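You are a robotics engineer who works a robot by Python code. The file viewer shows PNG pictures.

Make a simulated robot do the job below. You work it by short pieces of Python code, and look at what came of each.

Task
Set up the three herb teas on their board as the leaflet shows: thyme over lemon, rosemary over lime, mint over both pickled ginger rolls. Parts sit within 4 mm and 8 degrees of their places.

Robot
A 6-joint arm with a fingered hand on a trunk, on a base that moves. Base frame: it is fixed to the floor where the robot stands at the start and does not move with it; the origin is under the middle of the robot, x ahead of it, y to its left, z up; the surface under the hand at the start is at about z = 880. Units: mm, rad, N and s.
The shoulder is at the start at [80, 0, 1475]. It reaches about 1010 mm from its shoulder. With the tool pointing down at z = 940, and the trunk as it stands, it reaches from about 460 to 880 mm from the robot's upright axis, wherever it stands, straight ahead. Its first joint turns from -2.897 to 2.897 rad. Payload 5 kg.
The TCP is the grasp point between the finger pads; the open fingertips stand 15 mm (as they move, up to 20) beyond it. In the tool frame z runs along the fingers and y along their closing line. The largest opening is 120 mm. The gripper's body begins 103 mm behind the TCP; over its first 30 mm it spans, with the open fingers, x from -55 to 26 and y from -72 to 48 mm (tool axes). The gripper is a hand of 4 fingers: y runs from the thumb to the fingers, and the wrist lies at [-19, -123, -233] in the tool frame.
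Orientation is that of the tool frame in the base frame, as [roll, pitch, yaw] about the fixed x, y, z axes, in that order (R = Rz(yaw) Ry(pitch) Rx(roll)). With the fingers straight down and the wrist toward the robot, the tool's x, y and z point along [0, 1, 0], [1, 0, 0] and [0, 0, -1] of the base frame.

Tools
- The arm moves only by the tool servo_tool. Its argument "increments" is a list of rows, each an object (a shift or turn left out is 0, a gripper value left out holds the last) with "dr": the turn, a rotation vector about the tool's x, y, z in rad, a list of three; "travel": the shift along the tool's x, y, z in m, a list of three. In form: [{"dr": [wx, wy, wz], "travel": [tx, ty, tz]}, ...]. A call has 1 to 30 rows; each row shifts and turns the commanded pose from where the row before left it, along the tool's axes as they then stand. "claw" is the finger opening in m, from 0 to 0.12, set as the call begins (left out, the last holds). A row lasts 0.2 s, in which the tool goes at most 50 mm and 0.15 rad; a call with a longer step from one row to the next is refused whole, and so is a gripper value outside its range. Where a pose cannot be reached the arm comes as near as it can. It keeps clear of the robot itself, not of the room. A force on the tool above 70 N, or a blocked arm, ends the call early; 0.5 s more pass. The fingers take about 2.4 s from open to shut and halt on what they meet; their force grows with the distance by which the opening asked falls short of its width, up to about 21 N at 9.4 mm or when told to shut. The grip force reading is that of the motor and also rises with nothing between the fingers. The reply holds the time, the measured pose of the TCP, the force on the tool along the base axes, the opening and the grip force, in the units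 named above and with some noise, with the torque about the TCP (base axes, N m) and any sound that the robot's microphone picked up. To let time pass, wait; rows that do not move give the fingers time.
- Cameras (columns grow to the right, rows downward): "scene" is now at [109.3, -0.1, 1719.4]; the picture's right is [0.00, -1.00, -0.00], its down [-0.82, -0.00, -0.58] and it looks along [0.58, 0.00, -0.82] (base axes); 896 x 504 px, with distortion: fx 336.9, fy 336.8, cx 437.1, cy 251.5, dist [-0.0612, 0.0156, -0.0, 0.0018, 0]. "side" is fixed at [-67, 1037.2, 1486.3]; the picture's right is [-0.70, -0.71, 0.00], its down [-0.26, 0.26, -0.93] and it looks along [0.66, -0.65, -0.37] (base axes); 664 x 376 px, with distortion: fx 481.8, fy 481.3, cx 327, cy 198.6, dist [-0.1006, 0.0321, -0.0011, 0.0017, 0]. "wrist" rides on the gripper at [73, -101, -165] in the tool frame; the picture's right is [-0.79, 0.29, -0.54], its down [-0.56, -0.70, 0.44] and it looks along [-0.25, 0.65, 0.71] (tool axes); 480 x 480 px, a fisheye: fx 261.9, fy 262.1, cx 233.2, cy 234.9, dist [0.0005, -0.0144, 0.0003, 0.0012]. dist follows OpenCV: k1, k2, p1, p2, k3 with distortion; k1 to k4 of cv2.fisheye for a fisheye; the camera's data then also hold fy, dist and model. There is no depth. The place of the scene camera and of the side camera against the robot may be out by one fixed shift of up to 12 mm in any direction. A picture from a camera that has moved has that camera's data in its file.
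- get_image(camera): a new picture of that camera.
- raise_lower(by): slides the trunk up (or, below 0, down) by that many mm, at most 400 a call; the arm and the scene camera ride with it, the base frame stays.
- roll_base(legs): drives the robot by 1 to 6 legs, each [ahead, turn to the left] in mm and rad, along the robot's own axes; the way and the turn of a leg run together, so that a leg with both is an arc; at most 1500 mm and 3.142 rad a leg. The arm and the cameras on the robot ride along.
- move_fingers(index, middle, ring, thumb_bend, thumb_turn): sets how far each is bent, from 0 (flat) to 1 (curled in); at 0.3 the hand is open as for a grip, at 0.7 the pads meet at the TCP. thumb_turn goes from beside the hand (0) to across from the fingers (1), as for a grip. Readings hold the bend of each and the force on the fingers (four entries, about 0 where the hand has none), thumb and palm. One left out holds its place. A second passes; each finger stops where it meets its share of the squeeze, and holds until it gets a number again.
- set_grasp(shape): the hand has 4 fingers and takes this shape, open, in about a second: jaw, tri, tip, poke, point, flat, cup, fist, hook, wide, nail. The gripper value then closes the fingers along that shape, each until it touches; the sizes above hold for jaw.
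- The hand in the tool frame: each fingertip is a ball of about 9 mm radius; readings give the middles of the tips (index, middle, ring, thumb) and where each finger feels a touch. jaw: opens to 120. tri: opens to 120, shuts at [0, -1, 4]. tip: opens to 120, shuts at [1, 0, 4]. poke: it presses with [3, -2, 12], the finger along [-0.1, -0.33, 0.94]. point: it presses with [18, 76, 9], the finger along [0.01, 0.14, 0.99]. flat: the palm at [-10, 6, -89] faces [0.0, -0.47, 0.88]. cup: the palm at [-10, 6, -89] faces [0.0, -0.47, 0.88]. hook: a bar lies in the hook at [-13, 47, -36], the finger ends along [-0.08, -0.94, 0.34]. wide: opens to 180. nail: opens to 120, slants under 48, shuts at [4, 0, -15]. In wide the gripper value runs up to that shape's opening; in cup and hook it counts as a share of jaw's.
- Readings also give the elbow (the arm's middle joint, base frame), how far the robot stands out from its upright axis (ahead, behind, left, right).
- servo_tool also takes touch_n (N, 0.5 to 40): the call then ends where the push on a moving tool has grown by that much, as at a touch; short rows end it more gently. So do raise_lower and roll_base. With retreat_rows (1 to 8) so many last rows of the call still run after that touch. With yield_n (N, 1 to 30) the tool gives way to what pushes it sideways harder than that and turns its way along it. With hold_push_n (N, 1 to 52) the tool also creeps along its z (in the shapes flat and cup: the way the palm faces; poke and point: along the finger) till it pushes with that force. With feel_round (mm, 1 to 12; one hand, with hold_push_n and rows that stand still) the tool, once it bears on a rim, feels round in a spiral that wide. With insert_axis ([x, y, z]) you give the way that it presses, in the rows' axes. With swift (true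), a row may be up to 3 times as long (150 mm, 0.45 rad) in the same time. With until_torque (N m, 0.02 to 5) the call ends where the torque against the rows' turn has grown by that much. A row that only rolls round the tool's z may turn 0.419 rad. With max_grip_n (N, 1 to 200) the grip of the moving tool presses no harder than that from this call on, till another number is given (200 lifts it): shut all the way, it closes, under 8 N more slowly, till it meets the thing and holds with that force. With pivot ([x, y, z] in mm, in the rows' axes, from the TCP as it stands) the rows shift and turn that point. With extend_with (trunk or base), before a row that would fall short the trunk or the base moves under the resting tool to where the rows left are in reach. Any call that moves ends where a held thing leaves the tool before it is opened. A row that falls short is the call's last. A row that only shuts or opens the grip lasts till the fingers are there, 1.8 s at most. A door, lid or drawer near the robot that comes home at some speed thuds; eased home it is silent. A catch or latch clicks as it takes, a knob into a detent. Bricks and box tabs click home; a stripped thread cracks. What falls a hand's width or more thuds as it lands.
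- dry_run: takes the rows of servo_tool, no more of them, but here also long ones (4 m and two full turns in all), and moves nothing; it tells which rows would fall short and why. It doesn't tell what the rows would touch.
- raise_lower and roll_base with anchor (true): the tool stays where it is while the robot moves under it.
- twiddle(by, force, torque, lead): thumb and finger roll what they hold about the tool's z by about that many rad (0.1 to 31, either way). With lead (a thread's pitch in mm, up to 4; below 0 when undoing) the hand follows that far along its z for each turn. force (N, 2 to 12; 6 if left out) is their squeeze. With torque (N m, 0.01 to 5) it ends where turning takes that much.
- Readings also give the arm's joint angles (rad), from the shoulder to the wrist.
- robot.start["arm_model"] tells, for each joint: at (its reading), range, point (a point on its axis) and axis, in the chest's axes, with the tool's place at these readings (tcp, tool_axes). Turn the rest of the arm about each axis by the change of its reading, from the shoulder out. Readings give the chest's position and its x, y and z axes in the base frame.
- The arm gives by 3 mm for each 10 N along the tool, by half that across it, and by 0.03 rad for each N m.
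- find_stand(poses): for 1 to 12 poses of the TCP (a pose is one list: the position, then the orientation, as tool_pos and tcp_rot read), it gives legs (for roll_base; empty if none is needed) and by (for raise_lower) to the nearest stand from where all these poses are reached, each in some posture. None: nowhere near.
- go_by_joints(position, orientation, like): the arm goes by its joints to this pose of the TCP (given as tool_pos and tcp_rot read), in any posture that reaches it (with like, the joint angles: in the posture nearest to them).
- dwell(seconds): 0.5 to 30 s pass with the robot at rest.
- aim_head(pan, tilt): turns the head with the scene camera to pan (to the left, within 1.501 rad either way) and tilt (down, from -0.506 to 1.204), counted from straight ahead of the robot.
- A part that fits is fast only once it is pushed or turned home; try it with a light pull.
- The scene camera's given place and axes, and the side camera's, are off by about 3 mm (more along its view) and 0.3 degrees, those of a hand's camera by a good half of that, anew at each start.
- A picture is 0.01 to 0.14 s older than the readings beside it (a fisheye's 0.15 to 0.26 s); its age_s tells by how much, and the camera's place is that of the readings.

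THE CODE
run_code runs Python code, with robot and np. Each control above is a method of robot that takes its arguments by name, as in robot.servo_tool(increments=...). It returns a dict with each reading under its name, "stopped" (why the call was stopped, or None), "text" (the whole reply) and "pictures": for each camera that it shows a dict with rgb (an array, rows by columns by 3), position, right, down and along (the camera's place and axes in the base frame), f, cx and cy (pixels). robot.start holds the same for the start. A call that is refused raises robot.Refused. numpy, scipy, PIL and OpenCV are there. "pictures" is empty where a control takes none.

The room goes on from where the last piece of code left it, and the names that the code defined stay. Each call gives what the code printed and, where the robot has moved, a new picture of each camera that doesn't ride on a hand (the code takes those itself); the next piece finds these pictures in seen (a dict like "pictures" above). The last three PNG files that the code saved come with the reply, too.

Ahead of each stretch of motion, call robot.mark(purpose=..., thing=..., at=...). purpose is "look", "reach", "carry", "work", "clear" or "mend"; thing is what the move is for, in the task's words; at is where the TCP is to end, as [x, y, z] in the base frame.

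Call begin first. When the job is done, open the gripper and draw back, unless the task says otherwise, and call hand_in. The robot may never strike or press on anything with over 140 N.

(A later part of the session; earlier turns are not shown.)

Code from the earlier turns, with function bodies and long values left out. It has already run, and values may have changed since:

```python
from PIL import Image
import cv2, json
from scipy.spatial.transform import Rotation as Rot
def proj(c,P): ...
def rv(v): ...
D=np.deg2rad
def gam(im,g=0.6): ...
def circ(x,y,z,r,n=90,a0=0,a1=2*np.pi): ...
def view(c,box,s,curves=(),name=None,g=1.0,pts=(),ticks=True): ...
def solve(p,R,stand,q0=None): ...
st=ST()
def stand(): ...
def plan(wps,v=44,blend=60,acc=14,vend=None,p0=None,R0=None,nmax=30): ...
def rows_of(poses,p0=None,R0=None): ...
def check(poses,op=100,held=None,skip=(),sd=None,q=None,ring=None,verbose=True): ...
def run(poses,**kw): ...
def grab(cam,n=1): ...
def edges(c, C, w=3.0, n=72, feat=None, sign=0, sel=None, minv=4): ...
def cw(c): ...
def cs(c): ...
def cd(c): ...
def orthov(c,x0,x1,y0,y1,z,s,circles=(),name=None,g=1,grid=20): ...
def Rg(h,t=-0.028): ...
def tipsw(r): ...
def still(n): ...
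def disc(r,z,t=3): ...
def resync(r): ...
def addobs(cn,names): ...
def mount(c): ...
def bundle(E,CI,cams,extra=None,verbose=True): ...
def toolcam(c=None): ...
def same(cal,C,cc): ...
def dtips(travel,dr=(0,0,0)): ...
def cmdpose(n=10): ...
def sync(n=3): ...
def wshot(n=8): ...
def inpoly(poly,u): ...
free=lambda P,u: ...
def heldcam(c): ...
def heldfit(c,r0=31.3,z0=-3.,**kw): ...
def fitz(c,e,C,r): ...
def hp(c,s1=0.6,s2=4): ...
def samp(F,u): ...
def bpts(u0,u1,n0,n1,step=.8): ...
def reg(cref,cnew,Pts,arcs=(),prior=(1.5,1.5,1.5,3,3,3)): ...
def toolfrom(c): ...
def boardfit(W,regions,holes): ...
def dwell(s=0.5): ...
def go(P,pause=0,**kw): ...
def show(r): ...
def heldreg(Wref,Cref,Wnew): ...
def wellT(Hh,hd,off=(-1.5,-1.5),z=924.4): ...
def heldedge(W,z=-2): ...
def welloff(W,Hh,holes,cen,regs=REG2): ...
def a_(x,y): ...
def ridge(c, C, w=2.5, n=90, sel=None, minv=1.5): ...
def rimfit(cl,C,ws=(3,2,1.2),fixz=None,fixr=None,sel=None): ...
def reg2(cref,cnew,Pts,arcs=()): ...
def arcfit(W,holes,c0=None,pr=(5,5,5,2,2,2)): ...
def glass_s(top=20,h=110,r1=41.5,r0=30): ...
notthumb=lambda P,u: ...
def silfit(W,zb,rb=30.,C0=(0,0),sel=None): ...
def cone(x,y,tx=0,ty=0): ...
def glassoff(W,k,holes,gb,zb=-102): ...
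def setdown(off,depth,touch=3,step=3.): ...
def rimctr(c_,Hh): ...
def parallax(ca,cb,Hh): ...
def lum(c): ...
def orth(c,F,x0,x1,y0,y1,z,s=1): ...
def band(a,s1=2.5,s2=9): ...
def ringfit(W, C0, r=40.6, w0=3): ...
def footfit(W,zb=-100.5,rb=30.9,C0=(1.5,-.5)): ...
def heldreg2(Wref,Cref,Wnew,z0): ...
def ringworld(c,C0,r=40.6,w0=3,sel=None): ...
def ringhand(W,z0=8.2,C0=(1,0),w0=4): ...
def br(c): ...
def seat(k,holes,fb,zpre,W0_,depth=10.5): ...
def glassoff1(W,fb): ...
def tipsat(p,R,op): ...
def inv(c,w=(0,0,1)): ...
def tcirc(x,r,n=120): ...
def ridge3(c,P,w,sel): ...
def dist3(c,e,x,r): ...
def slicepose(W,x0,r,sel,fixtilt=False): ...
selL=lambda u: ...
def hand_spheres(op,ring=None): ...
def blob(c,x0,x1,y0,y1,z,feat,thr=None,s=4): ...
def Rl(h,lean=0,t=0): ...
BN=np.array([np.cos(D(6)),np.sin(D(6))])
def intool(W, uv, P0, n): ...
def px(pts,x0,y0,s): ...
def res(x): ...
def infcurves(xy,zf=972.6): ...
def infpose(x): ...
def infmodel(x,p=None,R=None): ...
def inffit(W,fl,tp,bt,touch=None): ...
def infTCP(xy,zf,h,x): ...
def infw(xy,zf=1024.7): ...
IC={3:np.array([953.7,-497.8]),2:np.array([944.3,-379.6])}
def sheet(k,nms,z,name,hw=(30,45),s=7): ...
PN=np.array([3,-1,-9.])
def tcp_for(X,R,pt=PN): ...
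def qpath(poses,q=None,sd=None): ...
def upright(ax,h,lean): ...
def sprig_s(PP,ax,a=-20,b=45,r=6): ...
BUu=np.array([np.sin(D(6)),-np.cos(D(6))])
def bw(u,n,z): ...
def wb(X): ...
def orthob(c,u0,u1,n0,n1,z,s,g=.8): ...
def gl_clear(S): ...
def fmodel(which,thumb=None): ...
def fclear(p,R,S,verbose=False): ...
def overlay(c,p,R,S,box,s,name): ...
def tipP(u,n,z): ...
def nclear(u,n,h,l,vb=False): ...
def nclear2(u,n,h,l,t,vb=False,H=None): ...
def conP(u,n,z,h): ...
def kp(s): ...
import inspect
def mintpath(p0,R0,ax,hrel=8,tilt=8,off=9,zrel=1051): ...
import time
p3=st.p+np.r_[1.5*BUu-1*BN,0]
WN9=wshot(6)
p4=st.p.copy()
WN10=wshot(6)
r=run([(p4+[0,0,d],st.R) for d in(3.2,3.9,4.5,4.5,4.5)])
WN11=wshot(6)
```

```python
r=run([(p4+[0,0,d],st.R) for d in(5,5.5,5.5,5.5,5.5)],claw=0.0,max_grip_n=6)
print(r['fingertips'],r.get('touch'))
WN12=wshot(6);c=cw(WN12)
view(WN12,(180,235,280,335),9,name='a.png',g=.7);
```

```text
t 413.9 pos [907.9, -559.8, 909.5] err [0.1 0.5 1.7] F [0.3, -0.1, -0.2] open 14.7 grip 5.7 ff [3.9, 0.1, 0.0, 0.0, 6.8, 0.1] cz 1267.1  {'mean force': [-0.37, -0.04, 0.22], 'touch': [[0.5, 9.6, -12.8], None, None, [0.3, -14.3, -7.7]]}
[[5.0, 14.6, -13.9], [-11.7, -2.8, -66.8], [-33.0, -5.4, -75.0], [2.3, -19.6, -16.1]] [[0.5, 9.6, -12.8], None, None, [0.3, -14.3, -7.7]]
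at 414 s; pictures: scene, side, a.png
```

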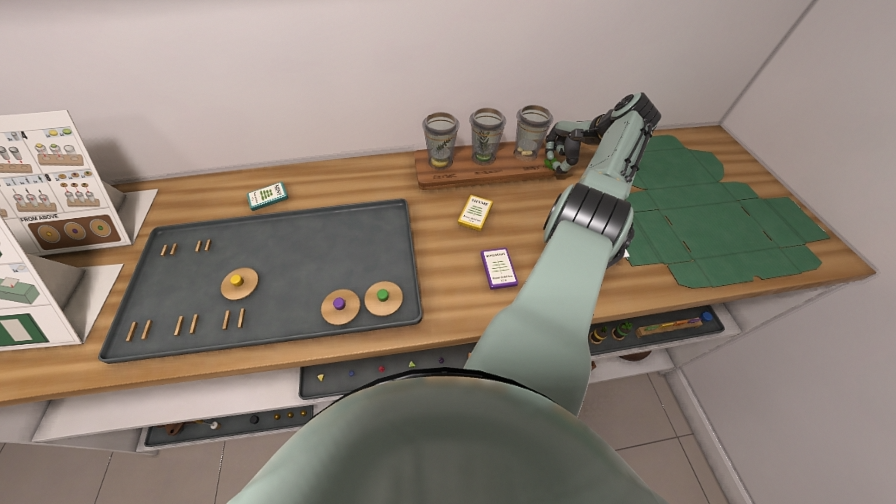

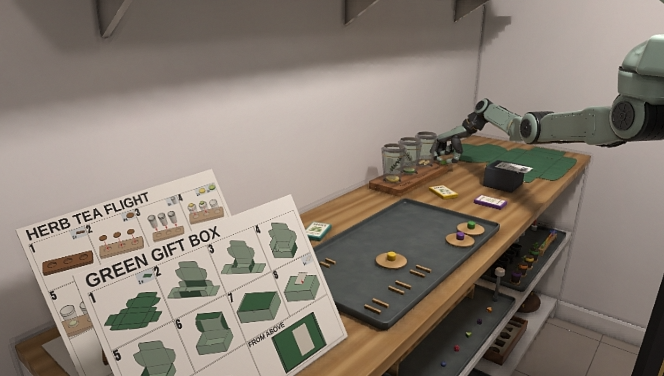

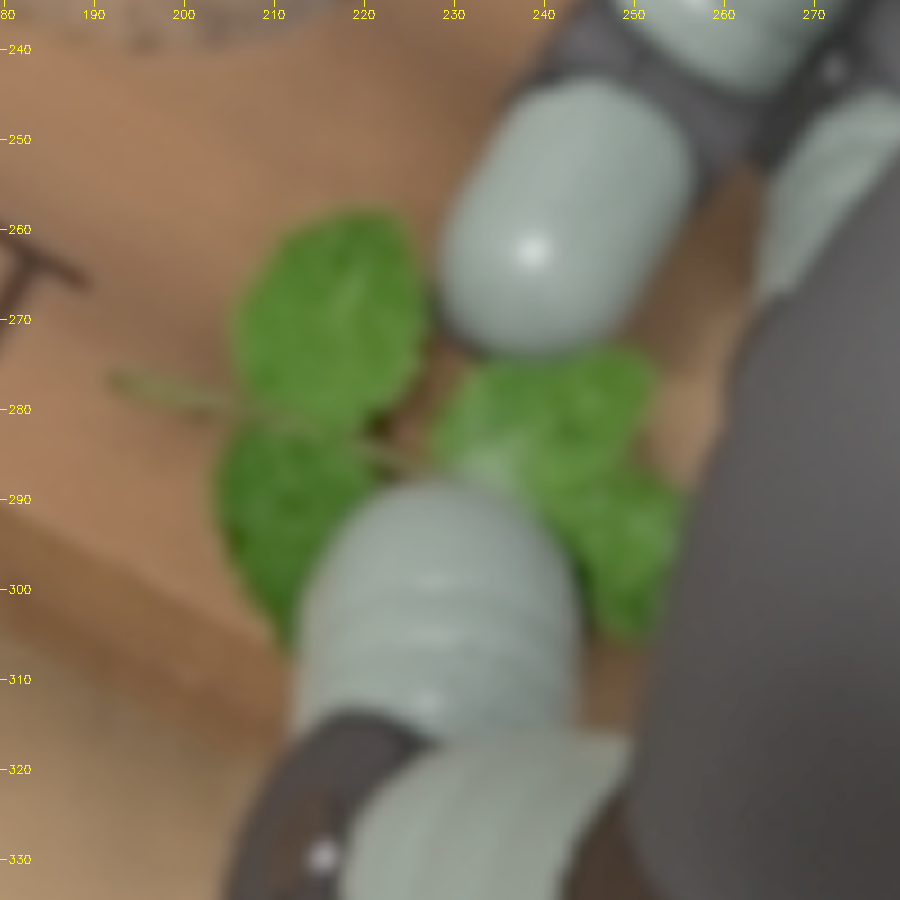

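```python
a1=np.array([np.cos(D(10)),0,np.sin(D(10))]);a2=np.array([0,23.9,-5.1]);nn=np.cross(a1,a2);nn/=np.linalg.norm(nn)
Xt=intool(WN12,np.array([(192,277),(222,285),(255,297),(219,258),(212,307)],float),(0.4,-2,-10.3),nn);print(Xt.round(1))
ax=Xt[0]-Xt[2];ax/=np.linalg.norm(ax);print(ax)
p0=st.p.copy();R0=st.R.copy();print(wb(p0+R0@PN))
lift=[(p0+np.r_[.5*BUu-.5*BN,4],R0),(p0+np.r_[2*BUu-2*BN,10],R0),(p0+np.r_[4*BUu-4*BN,15],R0)]
def mintpath(p0,R0,ax,hrel=10,tilt=8,off=8,zrel=1051):
    Rr=upright(ax,hrel,78)
    Rr=rv(np.r_[BN,0]*D(tilt))@Rr
    Rm=lambda f: Rot.from_rotvec(Rot.from_matrix(Rr@R0.T).as_rotvec()*f).as_matrix()@R0
    Xr=np.r_[np.array(IC[3])+off*BUu+1*BN,zrel]
    wps=[(tcp_for(bw(124,-64,1000),R0),R0,30),(tcp_for(bw(118,-58,1054),Rm(.05)),Rm(.05),25),(tcp_for(Xr+[-2,-1,6],Rm(.36)),Rm(.36),25),(tcp_for(Xr,Rr),Rr,0)]
    return plan(wps,v=40,acc=13,vend=13,p0=p0,R0=R0),Rr
P,Rr=mintpath(lift[-1][0],R0,ax)
print('stem dir',np.round([(Rr@ax)[:2]@BUu,(Rr@ax)[:2]@BN,(Rr@ax)[2]],2),'tool y',Rr[:,1].round(2),'z',Rr[:,2].round(2))
check(lift+P,op=16,ring=True,skip=('G3','C3','G2','C2'))
pprev,Rprev=p0,R0
for i,(p,R) in enumerate(lift+P):
    m=fclear(p,R,hand_spheres(16,True),True);Xs=Xt@R.T+p;d=np.hypot(*(Xs[:,:2]-IC[3]).T)
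    ring=np.minimum(np.hypot(np.maximum(np.abs(d-35.6)-1.5,0),np.maximum(Xs[:,2]-1034,0)),np.hypot(np.maximum(np.abs(d-40)-6,0),np.maximum(Xs[:,2]-1026,0)))
    print(i,wb(p+R@PN).round(0),'step %.0f %.3f'%(np.linalg.norm(p-pprev),np.linalg.norm(Rot.from_matrix(R@Rprev.T).as_rotvec())),m['G1'],m['G2'],m['G3'],m['wall'],'sprig',ring.min().round(1));pprev,Rprev=p,R
print(wb(Xt@Rr.T+P[-1][0]).round(0))
print(fclear(*P[-1],hand_spheres(44,True),True))
print(robot.dry_run(increments=rows_of(lift+P))['text'])
```

```text
[[ 31.1 -10.9  -3. ]
 [  9.2  -5.8  -7.9]
 [-17.5  -2.6 -13.3]
 [ 20.2  11.9  -9.8]
 [  8.7 -23.8  -4.2]]
[ 0.97 -0.16  0.2 ]
[115.  -55.  917.2]
stem dir [-0.14  0.   -0.99] tool y [0.97 0.15 0.17] z [ 0.2  -0.92 -0.34]
20 rows; ik err 0.0 q4 0.41..1.35 q6 -1.49..-0.86 q2min 0.74 dqmax 0.14 | near: {'hand-wall': (26, 19)}
0 [116. -56. 921.] step 4 0.000 238.2 121.5 7.0 76.8 sprig 11.3
1 [117. -57. 927.] step 6 0.000 239.7 123.0 7.4 78.3 sprig 13.4
2 [119. -59. 932.] step 6 0.000 241.9 125.2 9.8 80.3 sprig 16.2
3 [120. -60. 944.] step 12 0.000 243.0 126.6 12.7 81.2 sprig 17.5
4 [122. -62. 969.] step 25 0.000 246.7 128.9 11.5 83.0 sprig 20.1
5 [ 123.  -63. 1006.] step 37 0.013 247.0 129.9 14.0 83.9 sprig 21.2
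6 [ 118.  -58. 1043.] step 38 0.049 244.4 129.4 23.9 80.0 sprig 25.2
7 [ 106.  -44. 1055.] step 22 0.114 231.4 117.1 20.4 66.7 sprig 22.8
8 [  92.  -30. 1056.] step 19 0.115 216.9 102.7 17.3 52.7 sprig 12.1
9 [  79.  -15. 1056.] step 19 0.115 200.7 89.6 15.4 38.6 sprig 14.2
10 [  69.   -4. 1057.] step 14 0.115 172.4 79.8 15.5 28.1 sprig 16.8
11 [  67.   -2. 1056.] step 2 0.115 151.5 77.1 14.7 26.8 sprig 17.1
12 [  67.   -2. 1056.] step 0 0.115 132.2 75.9 13.7 27.0 sprig 16.3
13 [  67.   -2. 1055.] step 0 0.115 113.1 74.3 12.5 27.0 sprig 15.5
14 [  67.   -2. 1054.] step 0 0.115 94.8 66.8 11.2 27.0 sprig 14.9
15 [  67.   -1. 1053.] step 0 0.115 78.6 56.8 9.8 26.8 sprig 14.2
16 [  67.   -1. 1053.] step 0 0.115 65.9 46.5 8.3 26.6 sprig 13.6
17 [  67.   -1. 1052.] step 0 0.101 59.2 37.2 7.0 26.3 sprig 13.0
18 [  67.   -1. 1051.] step 0 0.063 57.6 31.3 6.2 26.0 sprig 12.7
19 [  67.   -1. 1051.] step 0 0.026 57.4 28.8 5.8 25.9 sprig 12.5
[[  63.   -6. 1021.]
 [  66.   -4. 1044.]
 [  70.   -6. 1071.]
 [  60.   15. 1038.]
 [  71.  -22. 1040.]]
{'G1': 57.4, 'G2': 28.8, 'G3': 3.4, 'board': 99.0, 'top': 111.8, 'card': 94.8, 'wall': 19.0}
every row is in reach
fingertips at the last pose, as now bent (base frame): [[971.0, -498.0, 1054.0], [941.0, -458.0, 1084.0], [934.0, -459.0, 1107.0], [936.0, -502.0, 1051.0]]
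at 414 s; pictures: scene, side
```

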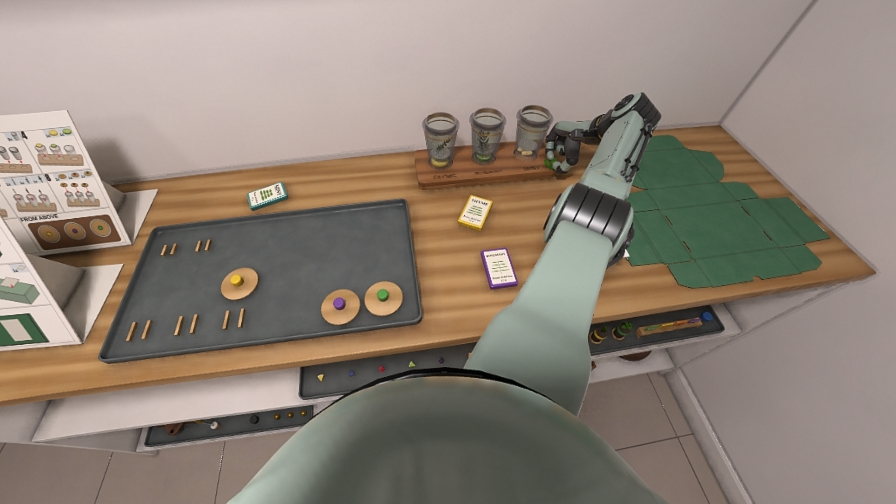

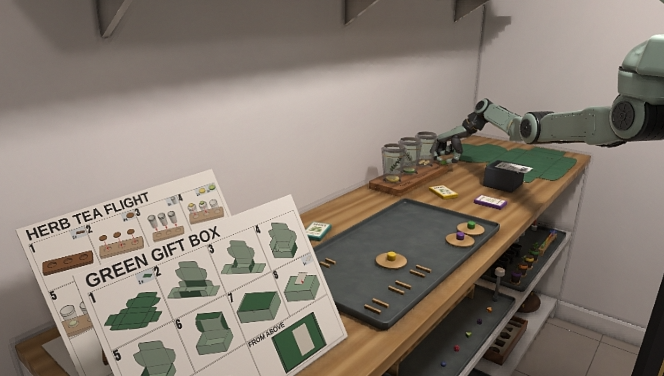

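```python
ax=np.array([.972,-.12,.2]);ax/=np.linalg.norm(ax)
def mintpath(p0,R0,ax,hrel=10,tilt=8,off=8,zrel=1054):
    Rr=upright(ax,hrel,78)
    Rr=rv(np.r_[BN,0]*D(tilt))@Rr
    Rm=lambda f: Rot.from_rotvec(Rot.from_matrix(Rr@R0.T).as_rotvec()*f).as_matrix()@R0
    Xr=np.r_[np.array(IC[3])+off*BUu+4*BN,zrel]
    wps=[(tcp_for(bw(124,-64,1000),R0),R0,30),(tcp_for(bw(118,-58,1054),Rm(.05)),Rm(.05),25),(tcp_for(Xr+[-2,-1,4],Rm(.36)),Rm(.36),25),(tcp_for(Xr,Rr),Rr,0)]
    return plan(wps,v=40,acc=13,vend=13,p0=p0,R0=R0),Rr
P,Rr=mintpath(lift[-1][0],R0,ax)
print(fclear(*P[-1],hand_spheres(44,True),True))
robot.mark(purpose='mend',thing='mint sprig',at=[float(v) for v in P[-1][0]])
r=run(lift);print(r['fingertips'],r.get('touch'))
WN13=wshot(2)
if not r['stopped'] and r['opening']>12.5 and r['gripper_force']>3:
    r=go(P);print(r['fingertips'],r.get('touch'))
    WN14=wshot(2)
    Image.fromarray(np.hstack([view(WN13,(170,220,290,340),5,g=.8),view(WN14,(170,220,290,340),5,g=.8)])).save('a.png')
    Image.fromarray(cv2.resize(gam(WN14['rgb'],.8),None,fx=2,fy=2,interpolation=cv2.INTER_CUBIC)).save('b.png')
else: view(WN13,(170,220,290,340),8,name='a.png',g=.8)
```

```text
{'G1': 57.1, 'G2': 30.2, 'G3': 7.7, 'board': 99.0, 'top': 118.1, 'card': 101.1, 'wall': 15.3}
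t 414.9 pos [904.3, -565.4, 923.6] err [ 0.1 -0.7  0.8] F [-0.3, 0.3, 0.2] open 14.5 grip 5.1 ff [3.6, 0.1, 0.0, 0.1, 6.9, 0.0] cz 1267.1  {'touch': [[1.3, 9.7, -13.1], None, None, [-0.1, -14.0, -8.8]]}
[[4.4, 15.0, -15.5], [-11.7, -2.8, -66.8], [-33.0, -5.4, -75.0], [3.0, -19.9, -16.8]] [[1.3, 9.7, -13.1], None, None, [-0.1, -14.0, -8.8]]
t 418.8 pos [962.6, -514.0, 1053.9] err [ 1.6  0.5 -0. ] F [-0.1, -0.5, 0.2] open 12.7 grip 4.2 ff [6.1, 0.0, 0.1, 0.0, 9.0, 0.0] cz 1266.7  {'touch': [[3.5, 9.7, -8.2], None, None, [1.5, -12.5, -8.7]]}
[[5.2, 14.4, -14.2], [-10.7, -3.4, -66.5], [-33.0, -5.4, -75.0], [4.7, -19.0, -17.3]] [[3.5, 9.7, -8.2], None, None, [1.5, -12.5, -8.7]]
at 419 s; pictures: scene, side, a.png, b.png
```

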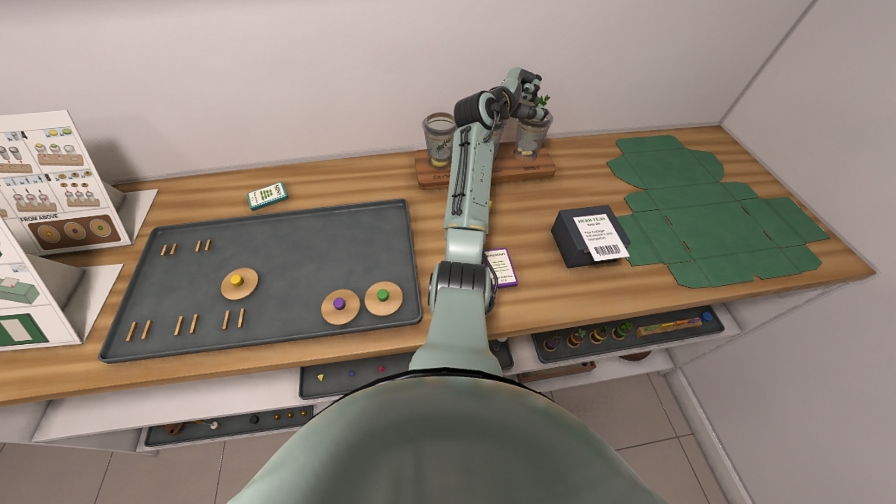

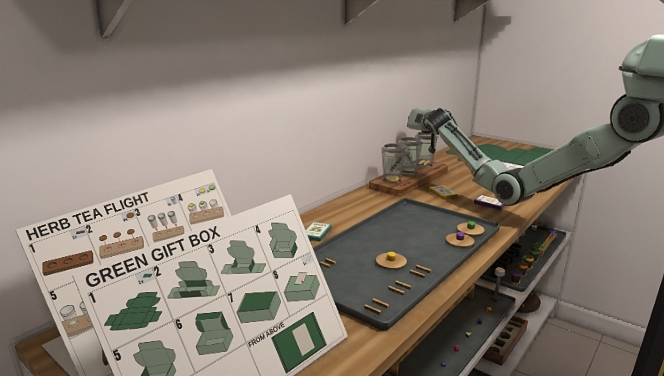

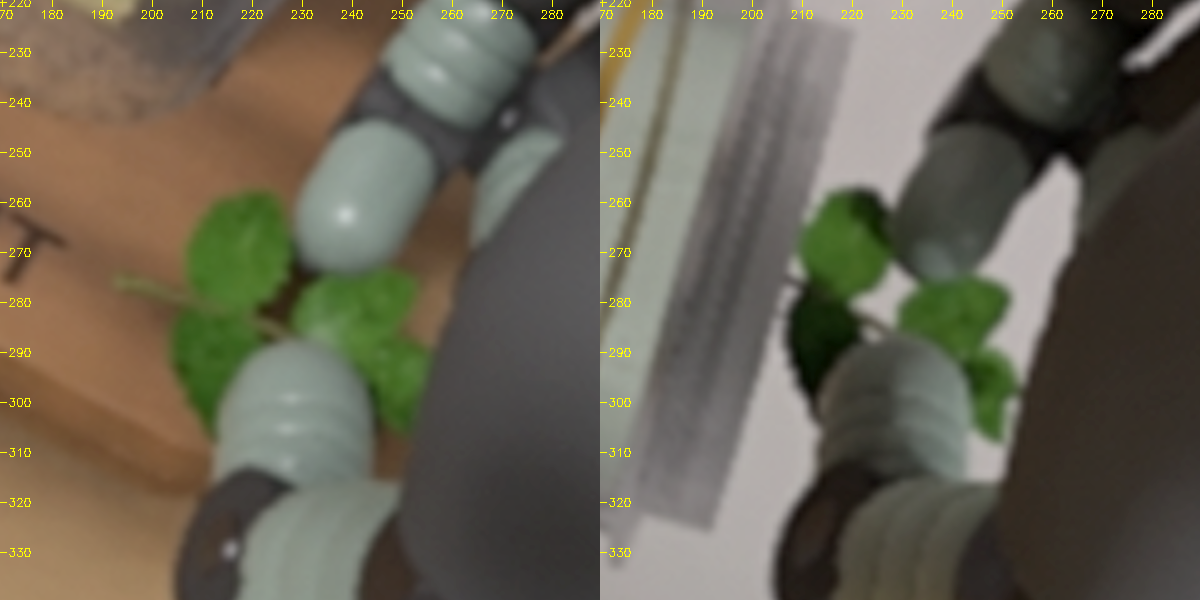

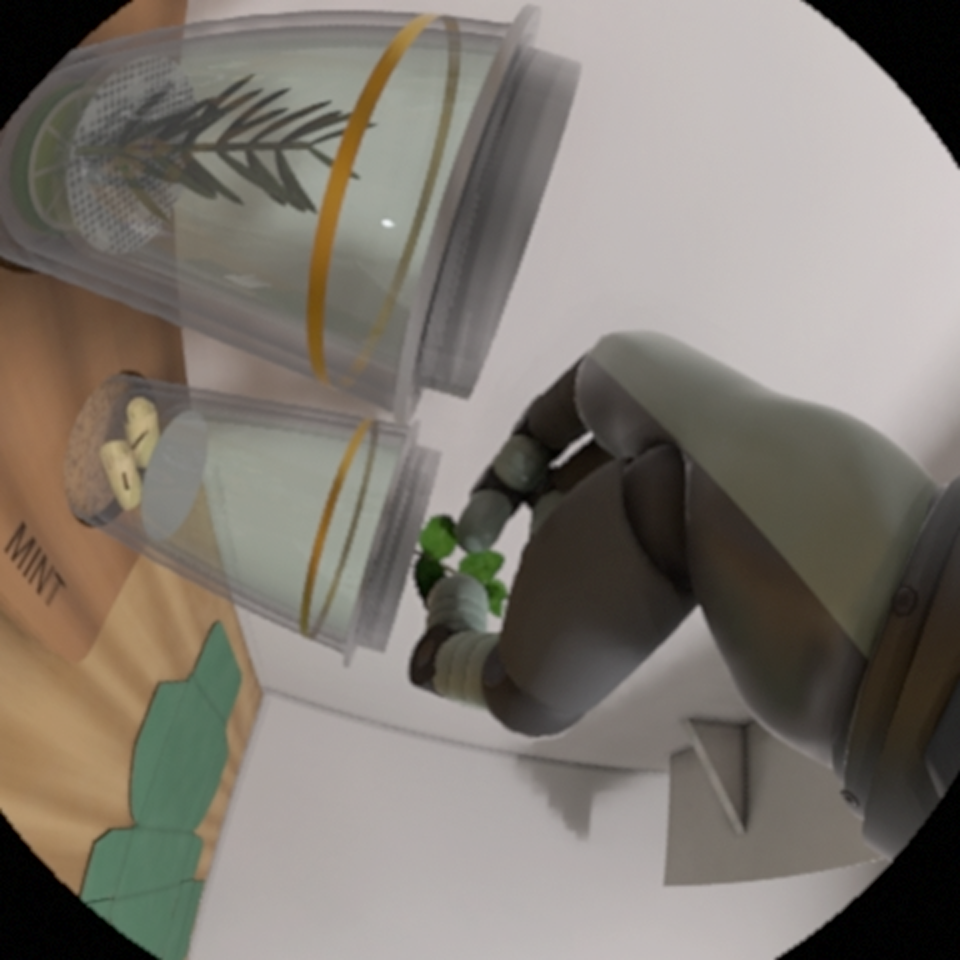

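```python
robot.mark(purpose='clear',thing='mint sprig',at=[float(v) for v in st.p])
r=run(still(4),claw=0.045)
print(r['fingertips'],r.get('touch'),[k for k in r if 'sound' in k or 'micro' in k],r['text'][-150:])
time.sleep(.6)
WN15=wshot(8)
Image.fromarray(cv2.resize(gam(WN15['rgb'],.8),None,fx=2,fy=2,interpolation=cv2.INTER_CUBIC)).save('b.png')
view(WN15,(20,170,240,340),5,name='a.png',g=.8);
```

```text
t 420.9 pos [962.5, -514.1, 1054.2] err [1.5 0.4 0.3] F [0.2, 0.1, -0.4] open 45.7 grip 0.1 ff [0.0, 0.0, 0.0, 0.1, 0.1, 0.1] cz 1266.7  {'mean force': [0.06, -0.04, -0.16]}
[[2.3, 32.1, -14.3], [-10.9, -4.2, -56.8], [-32.7, -8.5, -65.3], [2.6, -32.6, -16.9]] None [] t position: [101.3, -223.9, 1266.7]
chest axes: [[0.9989, -0.0461, -0.0001], [0.0461, 0.9989, 0.0], [0.0001, 0.0, 1.0]]
head pan, tilt: [0.003, 0.958]
at 421 s; pictures: scene, side, b.png, a.png
```

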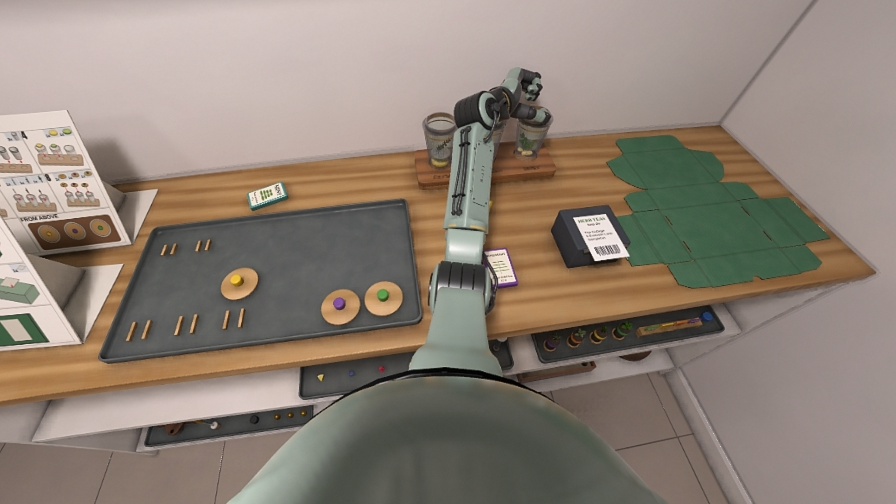

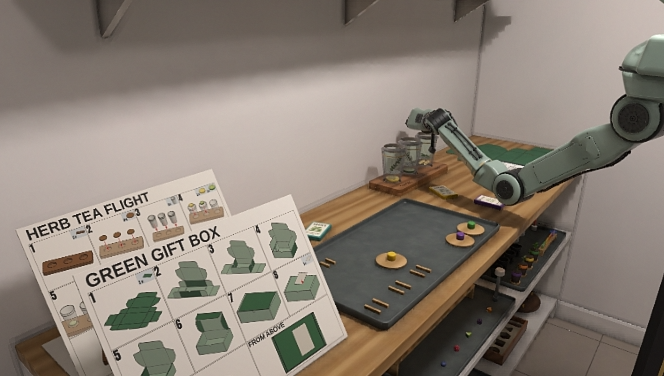

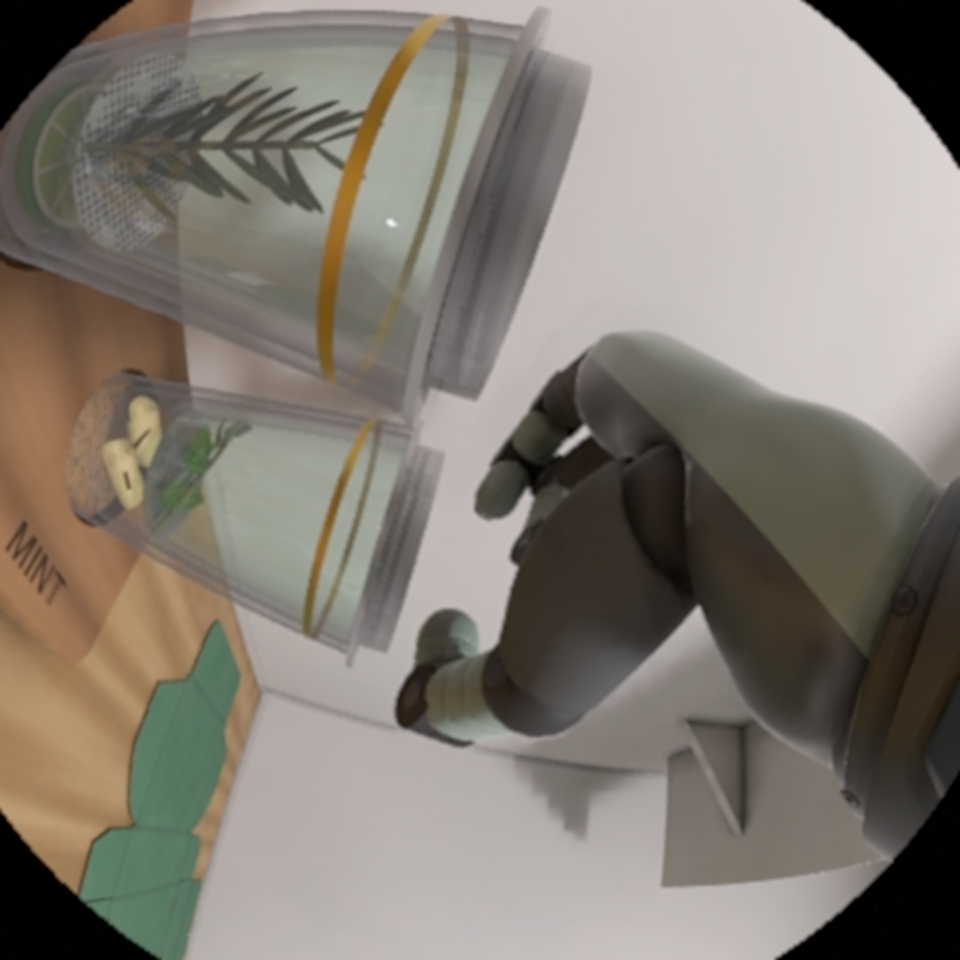

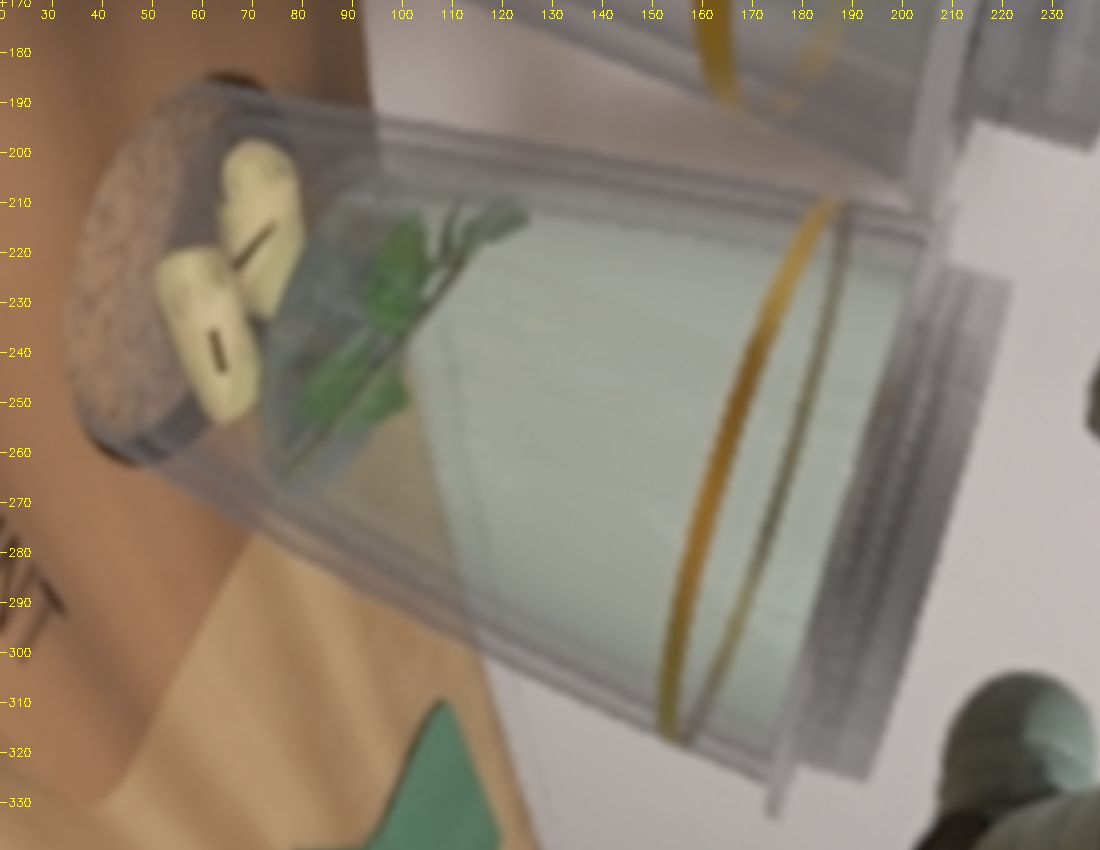

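```python
print([ (j['range']) for j in robot.start['arm_model']['joints']] if isinstance(robot.start['arm_model'],dict) and 'joints' in robot.start['arm_model'] else robot.start['arm_model'])
LID={'G':(535,-130),'P':(519,-44),'Y':(581,182)};DEST={'G':3,'P':2,'Y':1}
sd=stand()
for cz in(1385,1430,1475,1520):
    s=(sd[0],sd[1],sd[2],cz);print('cz',cz)
    for k,xy in LID.items():
        az=np.degrees(np.arctan2(xy[1]+226,xy[0]-178));out=[]
        for dh in(-60,-40,-20,0,20):
            q,e,pts=solve(np.r_[xy,910],Rg(az+dh,0),s);q2,e2,_=solve(np.r_[xy,940],Rg(az+dh,0),s)
            out.append(f'h{az+dh:.0f}: e{e:.0f} q2 {q[1]:.2f} q6 {q[5]:.2f}/{q2[5]:.2f} el{pts[3][2]:.0f}')
        print('  ',k,' | '.join(out))
    out=[]
    for g,h in((3,-18),(3,-14),(2,-10),(1,0)):
        q,e,pts=solve(np.r_[IC[g],1052],Rg(h,0),s);out.append(f'g{g} h{h}: e{e:.0f} q4 {q[3]:.2f}')
    print('  ',' | '.join(out))
```

```text
{'at': [1.1006, 0.91892, 0.0, 1.2699, 0.58556, -1.81357, -0.84596], 'range': [[-2.86234, 2.86234], [-1.15192, 2.16421], [0.0, 0.0], [0.03491, 2.56563], [-2.86234, 2.86234], [-2.00713, 2.00713], [-3.00197, 3.00197]], 'point': [[79.9, 0.3, 105.1], [79.9, 0.3, 0.1], [123.9, -86.3, -74.0], [237.1, -309.2, -216.1], [287.4, -408.2, -184.6], [372.8, -576.1, -50.6], [414.9, -576.1, -106.5]], 'axis': [[0.0001, -0.0002, -1.0], [-0.8915, -0.453, 0.0], [0.0, 0.0, 0.0], [-0.8915, -0.453, 0.0], [0.3691, -0.7265, 0.5796], [-0.5978, -0.6631, -0.4504], [0.6019, -0.0003, -0.7986]], 'slides': [False, False, False, False, False, False, False], 'tcp': [495.7, -556.7, -283.6], 'tool_axes': [[0.0001, 1.0, -0.0003], [1.0, -0.0001, 0.0001], [0.0001, -0.0003, -1.0]]}
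cz 1385
   G h-45: e0 q2 -0.07 q6 -1.95/-2.01 el976 | h-25: e0 q2 -0.16 q6 -1.75/-1.84 el977 | h-5: e0 q2 -0.22 q6 -1.58/-1.69 el979 | h15: e0 q2 -0.22 q6 -1.54/-1.65 el980 | h35: e0 q2 -0.17 q6 -1.62/-1.72 el977
   P h-32: e0 q2 -0.04 q6 -1.94/-2.01 el977 | h-12: e0 q2 -0.12 q6 -1.74/-1.83 el976 | h8: e0 q2 -0.18 q6 -1.59/-1.69 el978 | h28: e0 q2 -0.18 q6 -1.54/-1.65 el978 | h48: e0 q2 -0.13 q6 -1.62/-1.72 el976
   Y h-15: e0 q2 0.37 q6 -1.77/-1.83 el1020 | h5: e0 q2 0.30 q6 -1.62/-1.69 el1007 | h25: e0 q2 0.26 q6 -1.51/-1.59 el1001 | h45: e0 q2 0.25 q6 -1.47/-1.55 el1001 | h65: e0 q2 0.29 q6 -1.51/-1.58 el1007
   g3 h-18: e0 q4 0.90 | g3 h-14: e0 q4 0.88 | g2 h-10: e0 q4 1.17 | g1 h0: e0 q4 1.33
cz 1430
   G h-45: e0 q2 -0.13 q6 -1.83/-1.91 el1021 | h-25: e0 q2 -0.22 q6 -1.61/-1.70 el1024 | h-5: e0 q2 -0.28 q6 -1.44/-1.53 el1028 | h15: e0 q2 -0.28 q6 -1.38/-1.48 el1028 | h35: e0 q2 -0.23 q6 -1.48/-1.57 el1025
   P h-32: e0 q2 -0.09 q6 -1.82/-1.90 el1021 | h-12: e0 q2 -0.18 q6 -1.61/-1.70 el1022 | h8: e0 q2 -0.23 q6 -1.44/-1.54 el1025 | h28: e0 q2 -0.23 q6 -1.39/-1.49 el1025 | h48: e0 q2 -0.18 q6 -1.48/-1.57 el1023
   Y h-15: e0 q2 0.34 q6 -1.67/-1.74 el1059 | h5: e0 q2 0.26 q6 -1.51/-1.58 el1047 | h25: e0 q2 0.22 q6 -1.39/-1.47 el1041 | h45: e0 q2 0.21 q6 -1.34/-1.43 el1041 | h65: e0 q2 0.26 q6 -1.39/-1.47 el1046
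   g3 h-18: e0 q4 0.84 | g3 h-14: e0 q4 0.82 | g2 h-10: e0 q4 1.12 | g1 h0: e0 q4 1.28
cz 1475
   G h-45: e0 q2 -0.16 q6 -1.72/-1.80 el1067 | h-25: e0 q2 -0.25 q6 -1.49/-1.57 el1071 | h-5: e0 q2 -0.31 q6 -1.30/-1.39 el1075 | h15: e0 q2 -0.31 q6 -1.24/-1.33 el1076 | h35: e0 q2 -0.26 q6 -1.34/-1.43 el1072
   P h-32: e0 q2 -0.12 q6 -1.71/-1.79 el1066 | h-12: e0 q2 -0.21 q6 -1.49/-1.57 el1069 | h8: e0 q2 -0.26 q6 -1.30/-1.40 el1072 | h28: e0 q2 -0.27 q6 -1.25/-1.34 el1072 | h48: e0 q2 -0.22 q6 -1.35/-1.44 el1069
   Y h-15: e0 q2 0.32 q6 -1.57/-1.64 el1101 | h5: e0 q2 0.24 q6 -1.40/-1.47 el1088 | h25: e0 q2 0.19 q6 -1.26/-1.35 el1083 | h45: e0 q2 0.19 q6 -1.22/-1.30 el1082 | h65: e0 q2 0.23 q6 -1.27/-1.35 el1088
   g3 h-18: e0 q4 0.74 | g3 h-14: e0 q4 0.71 | g2 h-10: e0 q4 1.05 | g1 h0: e0 q4 1.22
cz 1520
   G h-45: e0 q2 -0.18 q6 -1.61/-1.68 el1113 | h-25: e0 q2 -0.27 q6 -1.37/-1.45 el1117 | h-5: e0 q2 -0.32 q6 -1.16/-1.25 el1122 | h15: e0 q2 -0.33 q6 -1.10/-1.19 el1122 | h35: e0 q2 -0.28 q6 -1.22/-1.30 el1118
   P h-32: e0 q2 -0.14 q6 -1.61/-1.68 el1112 | h-12: e0 q2 -0.23 q6 -1.37/-1.45 el1115 | h8: e0 q2 -0.28 q6 -1.17/-1.26 el1118 | h28: e0 q2 -0.28 q6 -1.11/-1.20 el1118 | h48: e0 q2 -0.23 q6 -1.22/-1.30 el1115
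   Y h-15: e0 q2 0.31 q6 -1.46/-1.53 el1145 | h5: e0 q2 0.23 q6 -1.28/-1.36 el1132 | h25: e0 q2 0.18 q6 -1.14/-1.22 el1126 | h45: e0 q2 0.18 q6 -1.09/-1.17 el1126 | h65: e0 q2 0.22 q6 -1.15/-1.23 el1131
   g3 h-18: e0 q4 0.58 | g3 h-14: e0 q4 0.55 | g2 h-10: e0 q4 0.95 | g1 h0: e0 q4 1.14
at 421 s; pictures: none, as the robot has not moved
```

```python
def pose6(p,R): return [float(v) for v in p]+[float(v) for v in Rot.from_matrix(R).as_euler('xyz')]
HP={'G':-20,'P':-10,'Y':10};HR={'G':-16,'P':-8,'Y':0}
poses=[pose6(np.r_[LID[k],908],Rg(HP[k],0)) for k in 'GPY']+[pose6(np.r_[IC[DEST[k]],1050],Rg(HR[k],0)) for k in 'GPY']
print(robot.find_stand(poses=poses)['text'])
for p in poses[:2]: print(robot.find_stand(poses=[p])['text'])
S13=grab('scene',12)
a=orthov(cs(S13),470,590,-190,10,893.8,5,circles=[(*LID['G'],39),(*LID['P'],39)],g=.8)
Image.fromarray(a).save('a.png')
D13=grab('side',16)
Image.fromarray(np.hstack([view(cd(D13),(435,212,495,255),10,g=.8),view(cd(D13),(365,240,425,283),10,g=.8)])).save('b.png')
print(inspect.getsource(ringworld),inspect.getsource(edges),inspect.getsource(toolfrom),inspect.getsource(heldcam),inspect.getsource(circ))
```

```text
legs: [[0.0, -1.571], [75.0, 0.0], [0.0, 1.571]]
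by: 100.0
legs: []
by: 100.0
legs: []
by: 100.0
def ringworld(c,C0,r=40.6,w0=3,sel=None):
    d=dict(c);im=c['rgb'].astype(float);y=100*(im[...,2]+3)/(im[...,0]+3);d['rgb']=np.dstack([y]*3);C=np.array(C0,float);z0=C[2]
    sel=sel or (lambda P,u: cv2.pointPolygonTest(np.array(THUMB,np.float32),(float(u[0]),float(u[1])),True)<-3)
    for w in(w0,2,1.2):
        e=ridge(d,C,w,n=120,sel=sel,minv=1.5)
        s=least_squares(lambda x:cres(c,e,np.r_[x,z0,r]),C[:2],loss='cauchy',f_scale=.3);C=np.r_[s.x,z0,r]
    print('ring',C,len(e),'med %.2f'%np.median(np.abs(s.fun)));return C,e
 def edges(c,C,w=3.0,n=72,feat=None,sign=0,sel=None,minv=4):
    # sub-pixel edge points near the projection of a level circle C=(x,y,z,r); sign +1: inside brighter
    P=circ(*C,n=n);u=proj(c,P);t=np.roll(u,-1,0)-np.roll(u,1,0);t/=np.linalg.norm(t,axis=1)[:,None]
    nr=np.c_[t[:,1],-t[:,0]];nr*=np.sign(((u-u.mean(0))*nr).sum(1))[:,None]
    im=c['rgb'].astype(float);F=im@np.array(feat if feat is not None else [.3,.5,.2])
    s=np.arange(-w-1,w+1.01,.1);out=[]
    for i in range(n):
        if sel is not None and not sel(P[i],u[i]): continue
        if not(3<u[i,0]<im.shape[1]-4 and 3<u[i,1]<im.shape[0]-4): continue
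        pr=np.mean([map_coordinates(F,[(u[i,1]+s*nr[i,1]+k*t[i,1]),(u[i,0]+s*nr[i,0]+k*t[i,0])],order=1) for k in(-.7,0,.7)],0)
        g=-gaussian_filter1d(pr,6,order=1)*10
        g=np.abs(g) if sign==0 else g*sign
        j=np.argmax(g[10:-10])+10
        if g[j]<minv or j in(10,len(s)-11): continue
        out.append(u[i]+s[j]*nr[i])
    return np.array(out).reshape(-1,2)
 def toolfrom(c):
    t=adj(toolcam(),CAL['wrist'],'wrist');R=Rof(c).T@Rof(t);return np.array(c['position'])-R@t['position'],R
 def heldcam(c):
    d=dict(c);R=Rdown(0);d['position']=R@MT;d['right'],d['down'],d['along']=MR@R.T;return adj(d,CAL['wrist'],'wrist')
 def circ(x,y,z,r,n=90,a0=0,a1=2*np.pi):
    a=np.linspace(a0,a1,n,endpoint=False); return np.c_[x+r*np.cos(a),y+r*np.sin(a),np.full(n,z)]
at 421 s; pictures: scene, side, a.png, b.png
```

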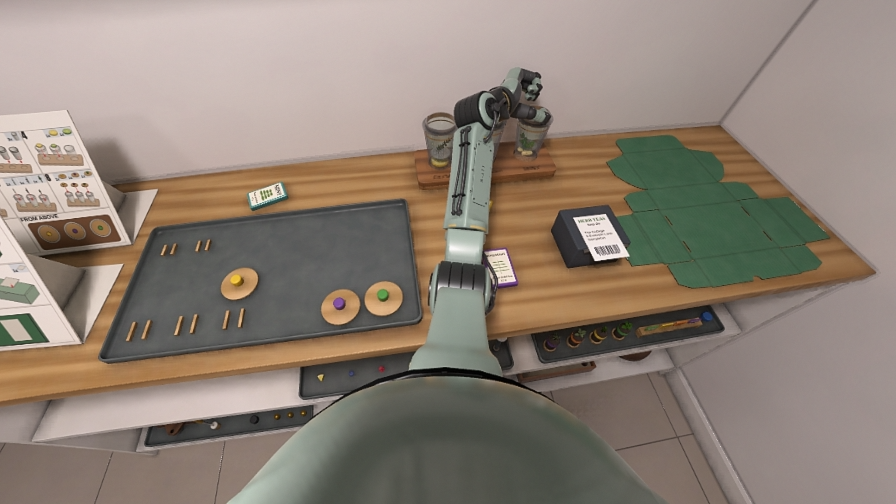

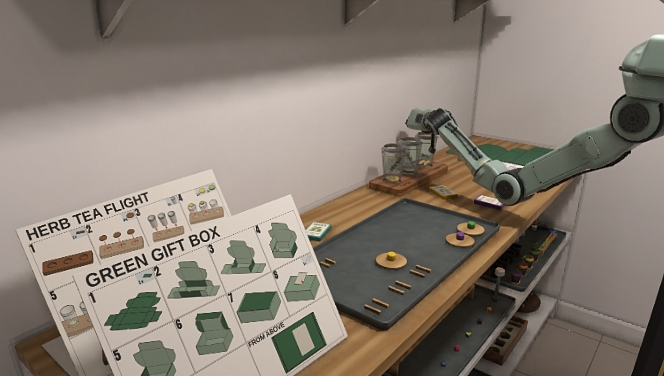

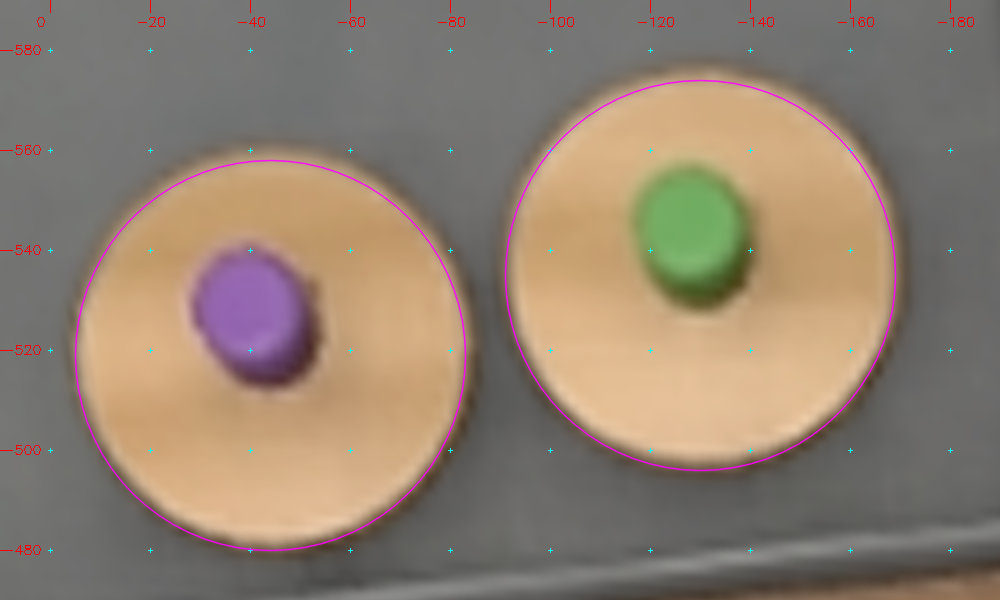

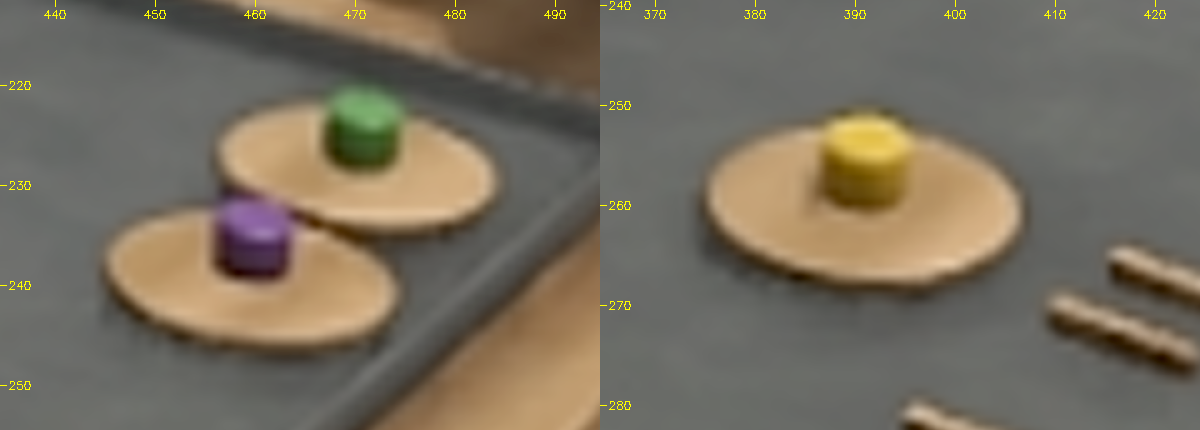

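```python
robot.mark(purpose='clear',thing='mint sprig',at=[float(v) for v in st.p+[0,0,160]])
r=robot.raise_lower(by=160);st.r=r;st.log.append(r);st.p=st.p+[0,0,160];show(r)
LID={'G':(536.5,-130),'P':(520.5,-44),'Y':(582,182)}
robot.mark(purpose='reach',thing='green lid',at=[*LID['G'],908.])
r=robot.set_grasp(shape='tri');st.r=r;st.log.append(r);show(r)
sync()
Rk=Rg(HP['G'],0);ph=np.r_[LID['G'],938.]
Rm=Rot.from_rotvec(Rot.from_matrix(Rk@st.R.T).as_rotvec()*.62).as_matrix()@st.R
P=plan([(np.array([720.,-290,1075]),Rm,120),(ph+[22,-14,32],Rk,30),(ph,Rk,0)],v=44,acc=14,vend=9)
check(P,op=70,ring=False)
Q,E,_=qpath(P);print(Q[:,[0,1,3,4,5,6]].round(2))
print(robot.dry_run(increments=rows_of(P+[(ph-[0,0,32],Rk)]))['text'])
```

```text
t 423.4 pos [961.8, -514.7, 1214.2] err [ 0.8 -0.2  0.3] F [-0.1, -0.5, 0.1] open 45.7 grip 0.0 ff [0.0, 0.0, 0.1, 0.0, 0.1, 0.0] cz 1426.0  
t 424.4 pos [961.4, -516.5, 1214.0] err [ 0.4 -2.   0.1] F [-0.4, 0.4, -0.1] open 115.9 grip 0.1 ff [0.1, 0.0, 0.0, 0.0, 0.0, 0.0] cz 1426.0  
sync [ 0.5 -0.2  0.6] [ 0.1  0.4 -0.6]
18 rows; ik err 0.0 q4 1.36..2.37 q6 -1.77..-0.93 q2min -0.20 dqmax 0.13 | near: {'hand-lidG': (30, 17), 'hand-knobG': (28, 17), 'hand-wall': (26, 0)}
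[[ 0.1   0.75  1.36 -0.72 -0.93 -0.62]
 [ 0.08  0.71  1.44 -0.7  -1.01 -0.6 ]
 [ 0.05  0.65  1.56 -0.68 -1.12 -0.56]
 [ 0.02  0.59  1.66 -0.66 -1.23 -0.51]
 [-0.01  0.54  1.76 -0.65 -1.33 -0.45]
 [-0.05  0.49  1.85 -0.63 -1.42 -0.39]
 [-0.08  0.43  1.93 -0.61 -1.51 -0.31]
 [-0.11  0.38  2.01 -0.6  -1.59 -0.23]
 [-0.15  0.32  2.09 -0.58 -1.65 -0.15]
 [-0.19  0.25  2.15 -0.55 -1.71 -0.05]
 [-0.23  0.19  2.21 -0.53 -1.74  0.05]
 [-0.27  0.11  2.27 -0.5  -1.76  0.17]
 [-0.32  0.04  2.31 -0.47 -1.77  0.29]
 [-0.38 -0.04  2.35 -0.45 -1.76  0.43]
 [-0.43 -0.11  2.37 -0.43 -1.73  0.53]
 [-0.47 -0.16  2.36 -0.44 -1.7   0.6 ]
 [-0.5  -0.19  2.35 -0.45 -1.67  0.65]
 [-0.52 -0.2   2.34 -0.46 -1.66  0.66]]
every row is in reach
fingertips at the last pose, as now bent (base frame): [[603.0, -142.0, 902.0], [594.0, -164.0, 901.0], [518.0, -158.0, 971.0], [473.0, -105.0, 903.0]]
at 424 s; pictures: scene, side
```

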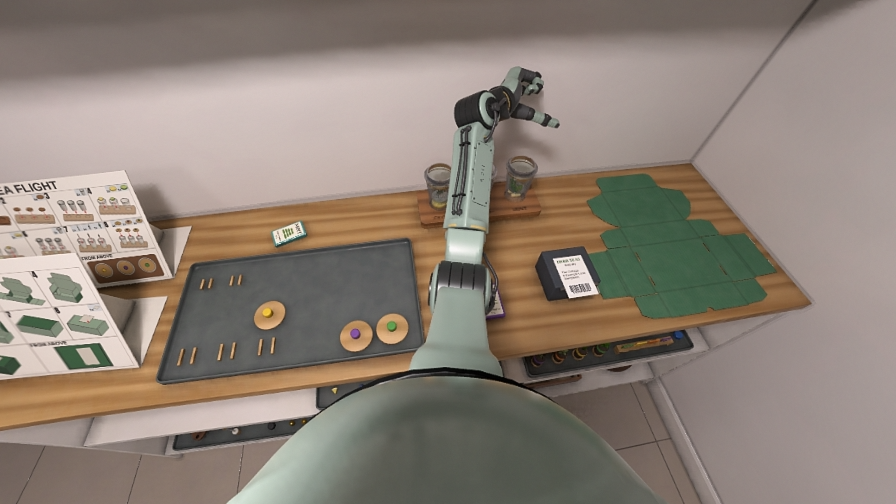

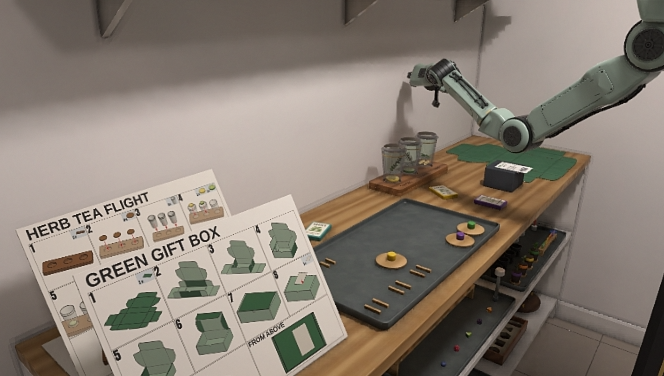

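```python
r=go(P,pause=1,claw=0.044,max_grip_n=6)
print(r['fingertips'])
WL1=wshot(10);c=cw(WL1)
Image.fromarray(cv2.resize(gam(WL1['rgb'],.8),None,fx=2,fy=2,interpolation=cv2.INTER_CUBIC)).save('a.png')
u=proj(c,np.array([[*LID['G'],900.]]))[0]
view(c,(u[0]-70,u[1]-60,u[0]+70,u[1]+60),7,[circ(*LID['G'],893.8,39),circ(*LID['G'],910.7,11),circ(*LID['P'],893.8,39),circ(*LID['P'],910.7,11)],name='b.png',g=.8);
```

```text
t 428.4 pos [536.0, -130.6, 937.0] err [-0.5 -0.6 -1. ] F [-0.8, 0.1, -0.3] open 44.3 grip 0.1 ff [0.0, 0.0, 0.0, 0.0, 0.0, 0.0] cz 1426.0  
[[10.7, 30.8, 5.3], [-10.6, 30.8, 4.4], [-32.7, -8.5, -65.3], [0.2, -32.5, 2.6]]
at 428 s; pictures: scene, side, a.png, b.png
```

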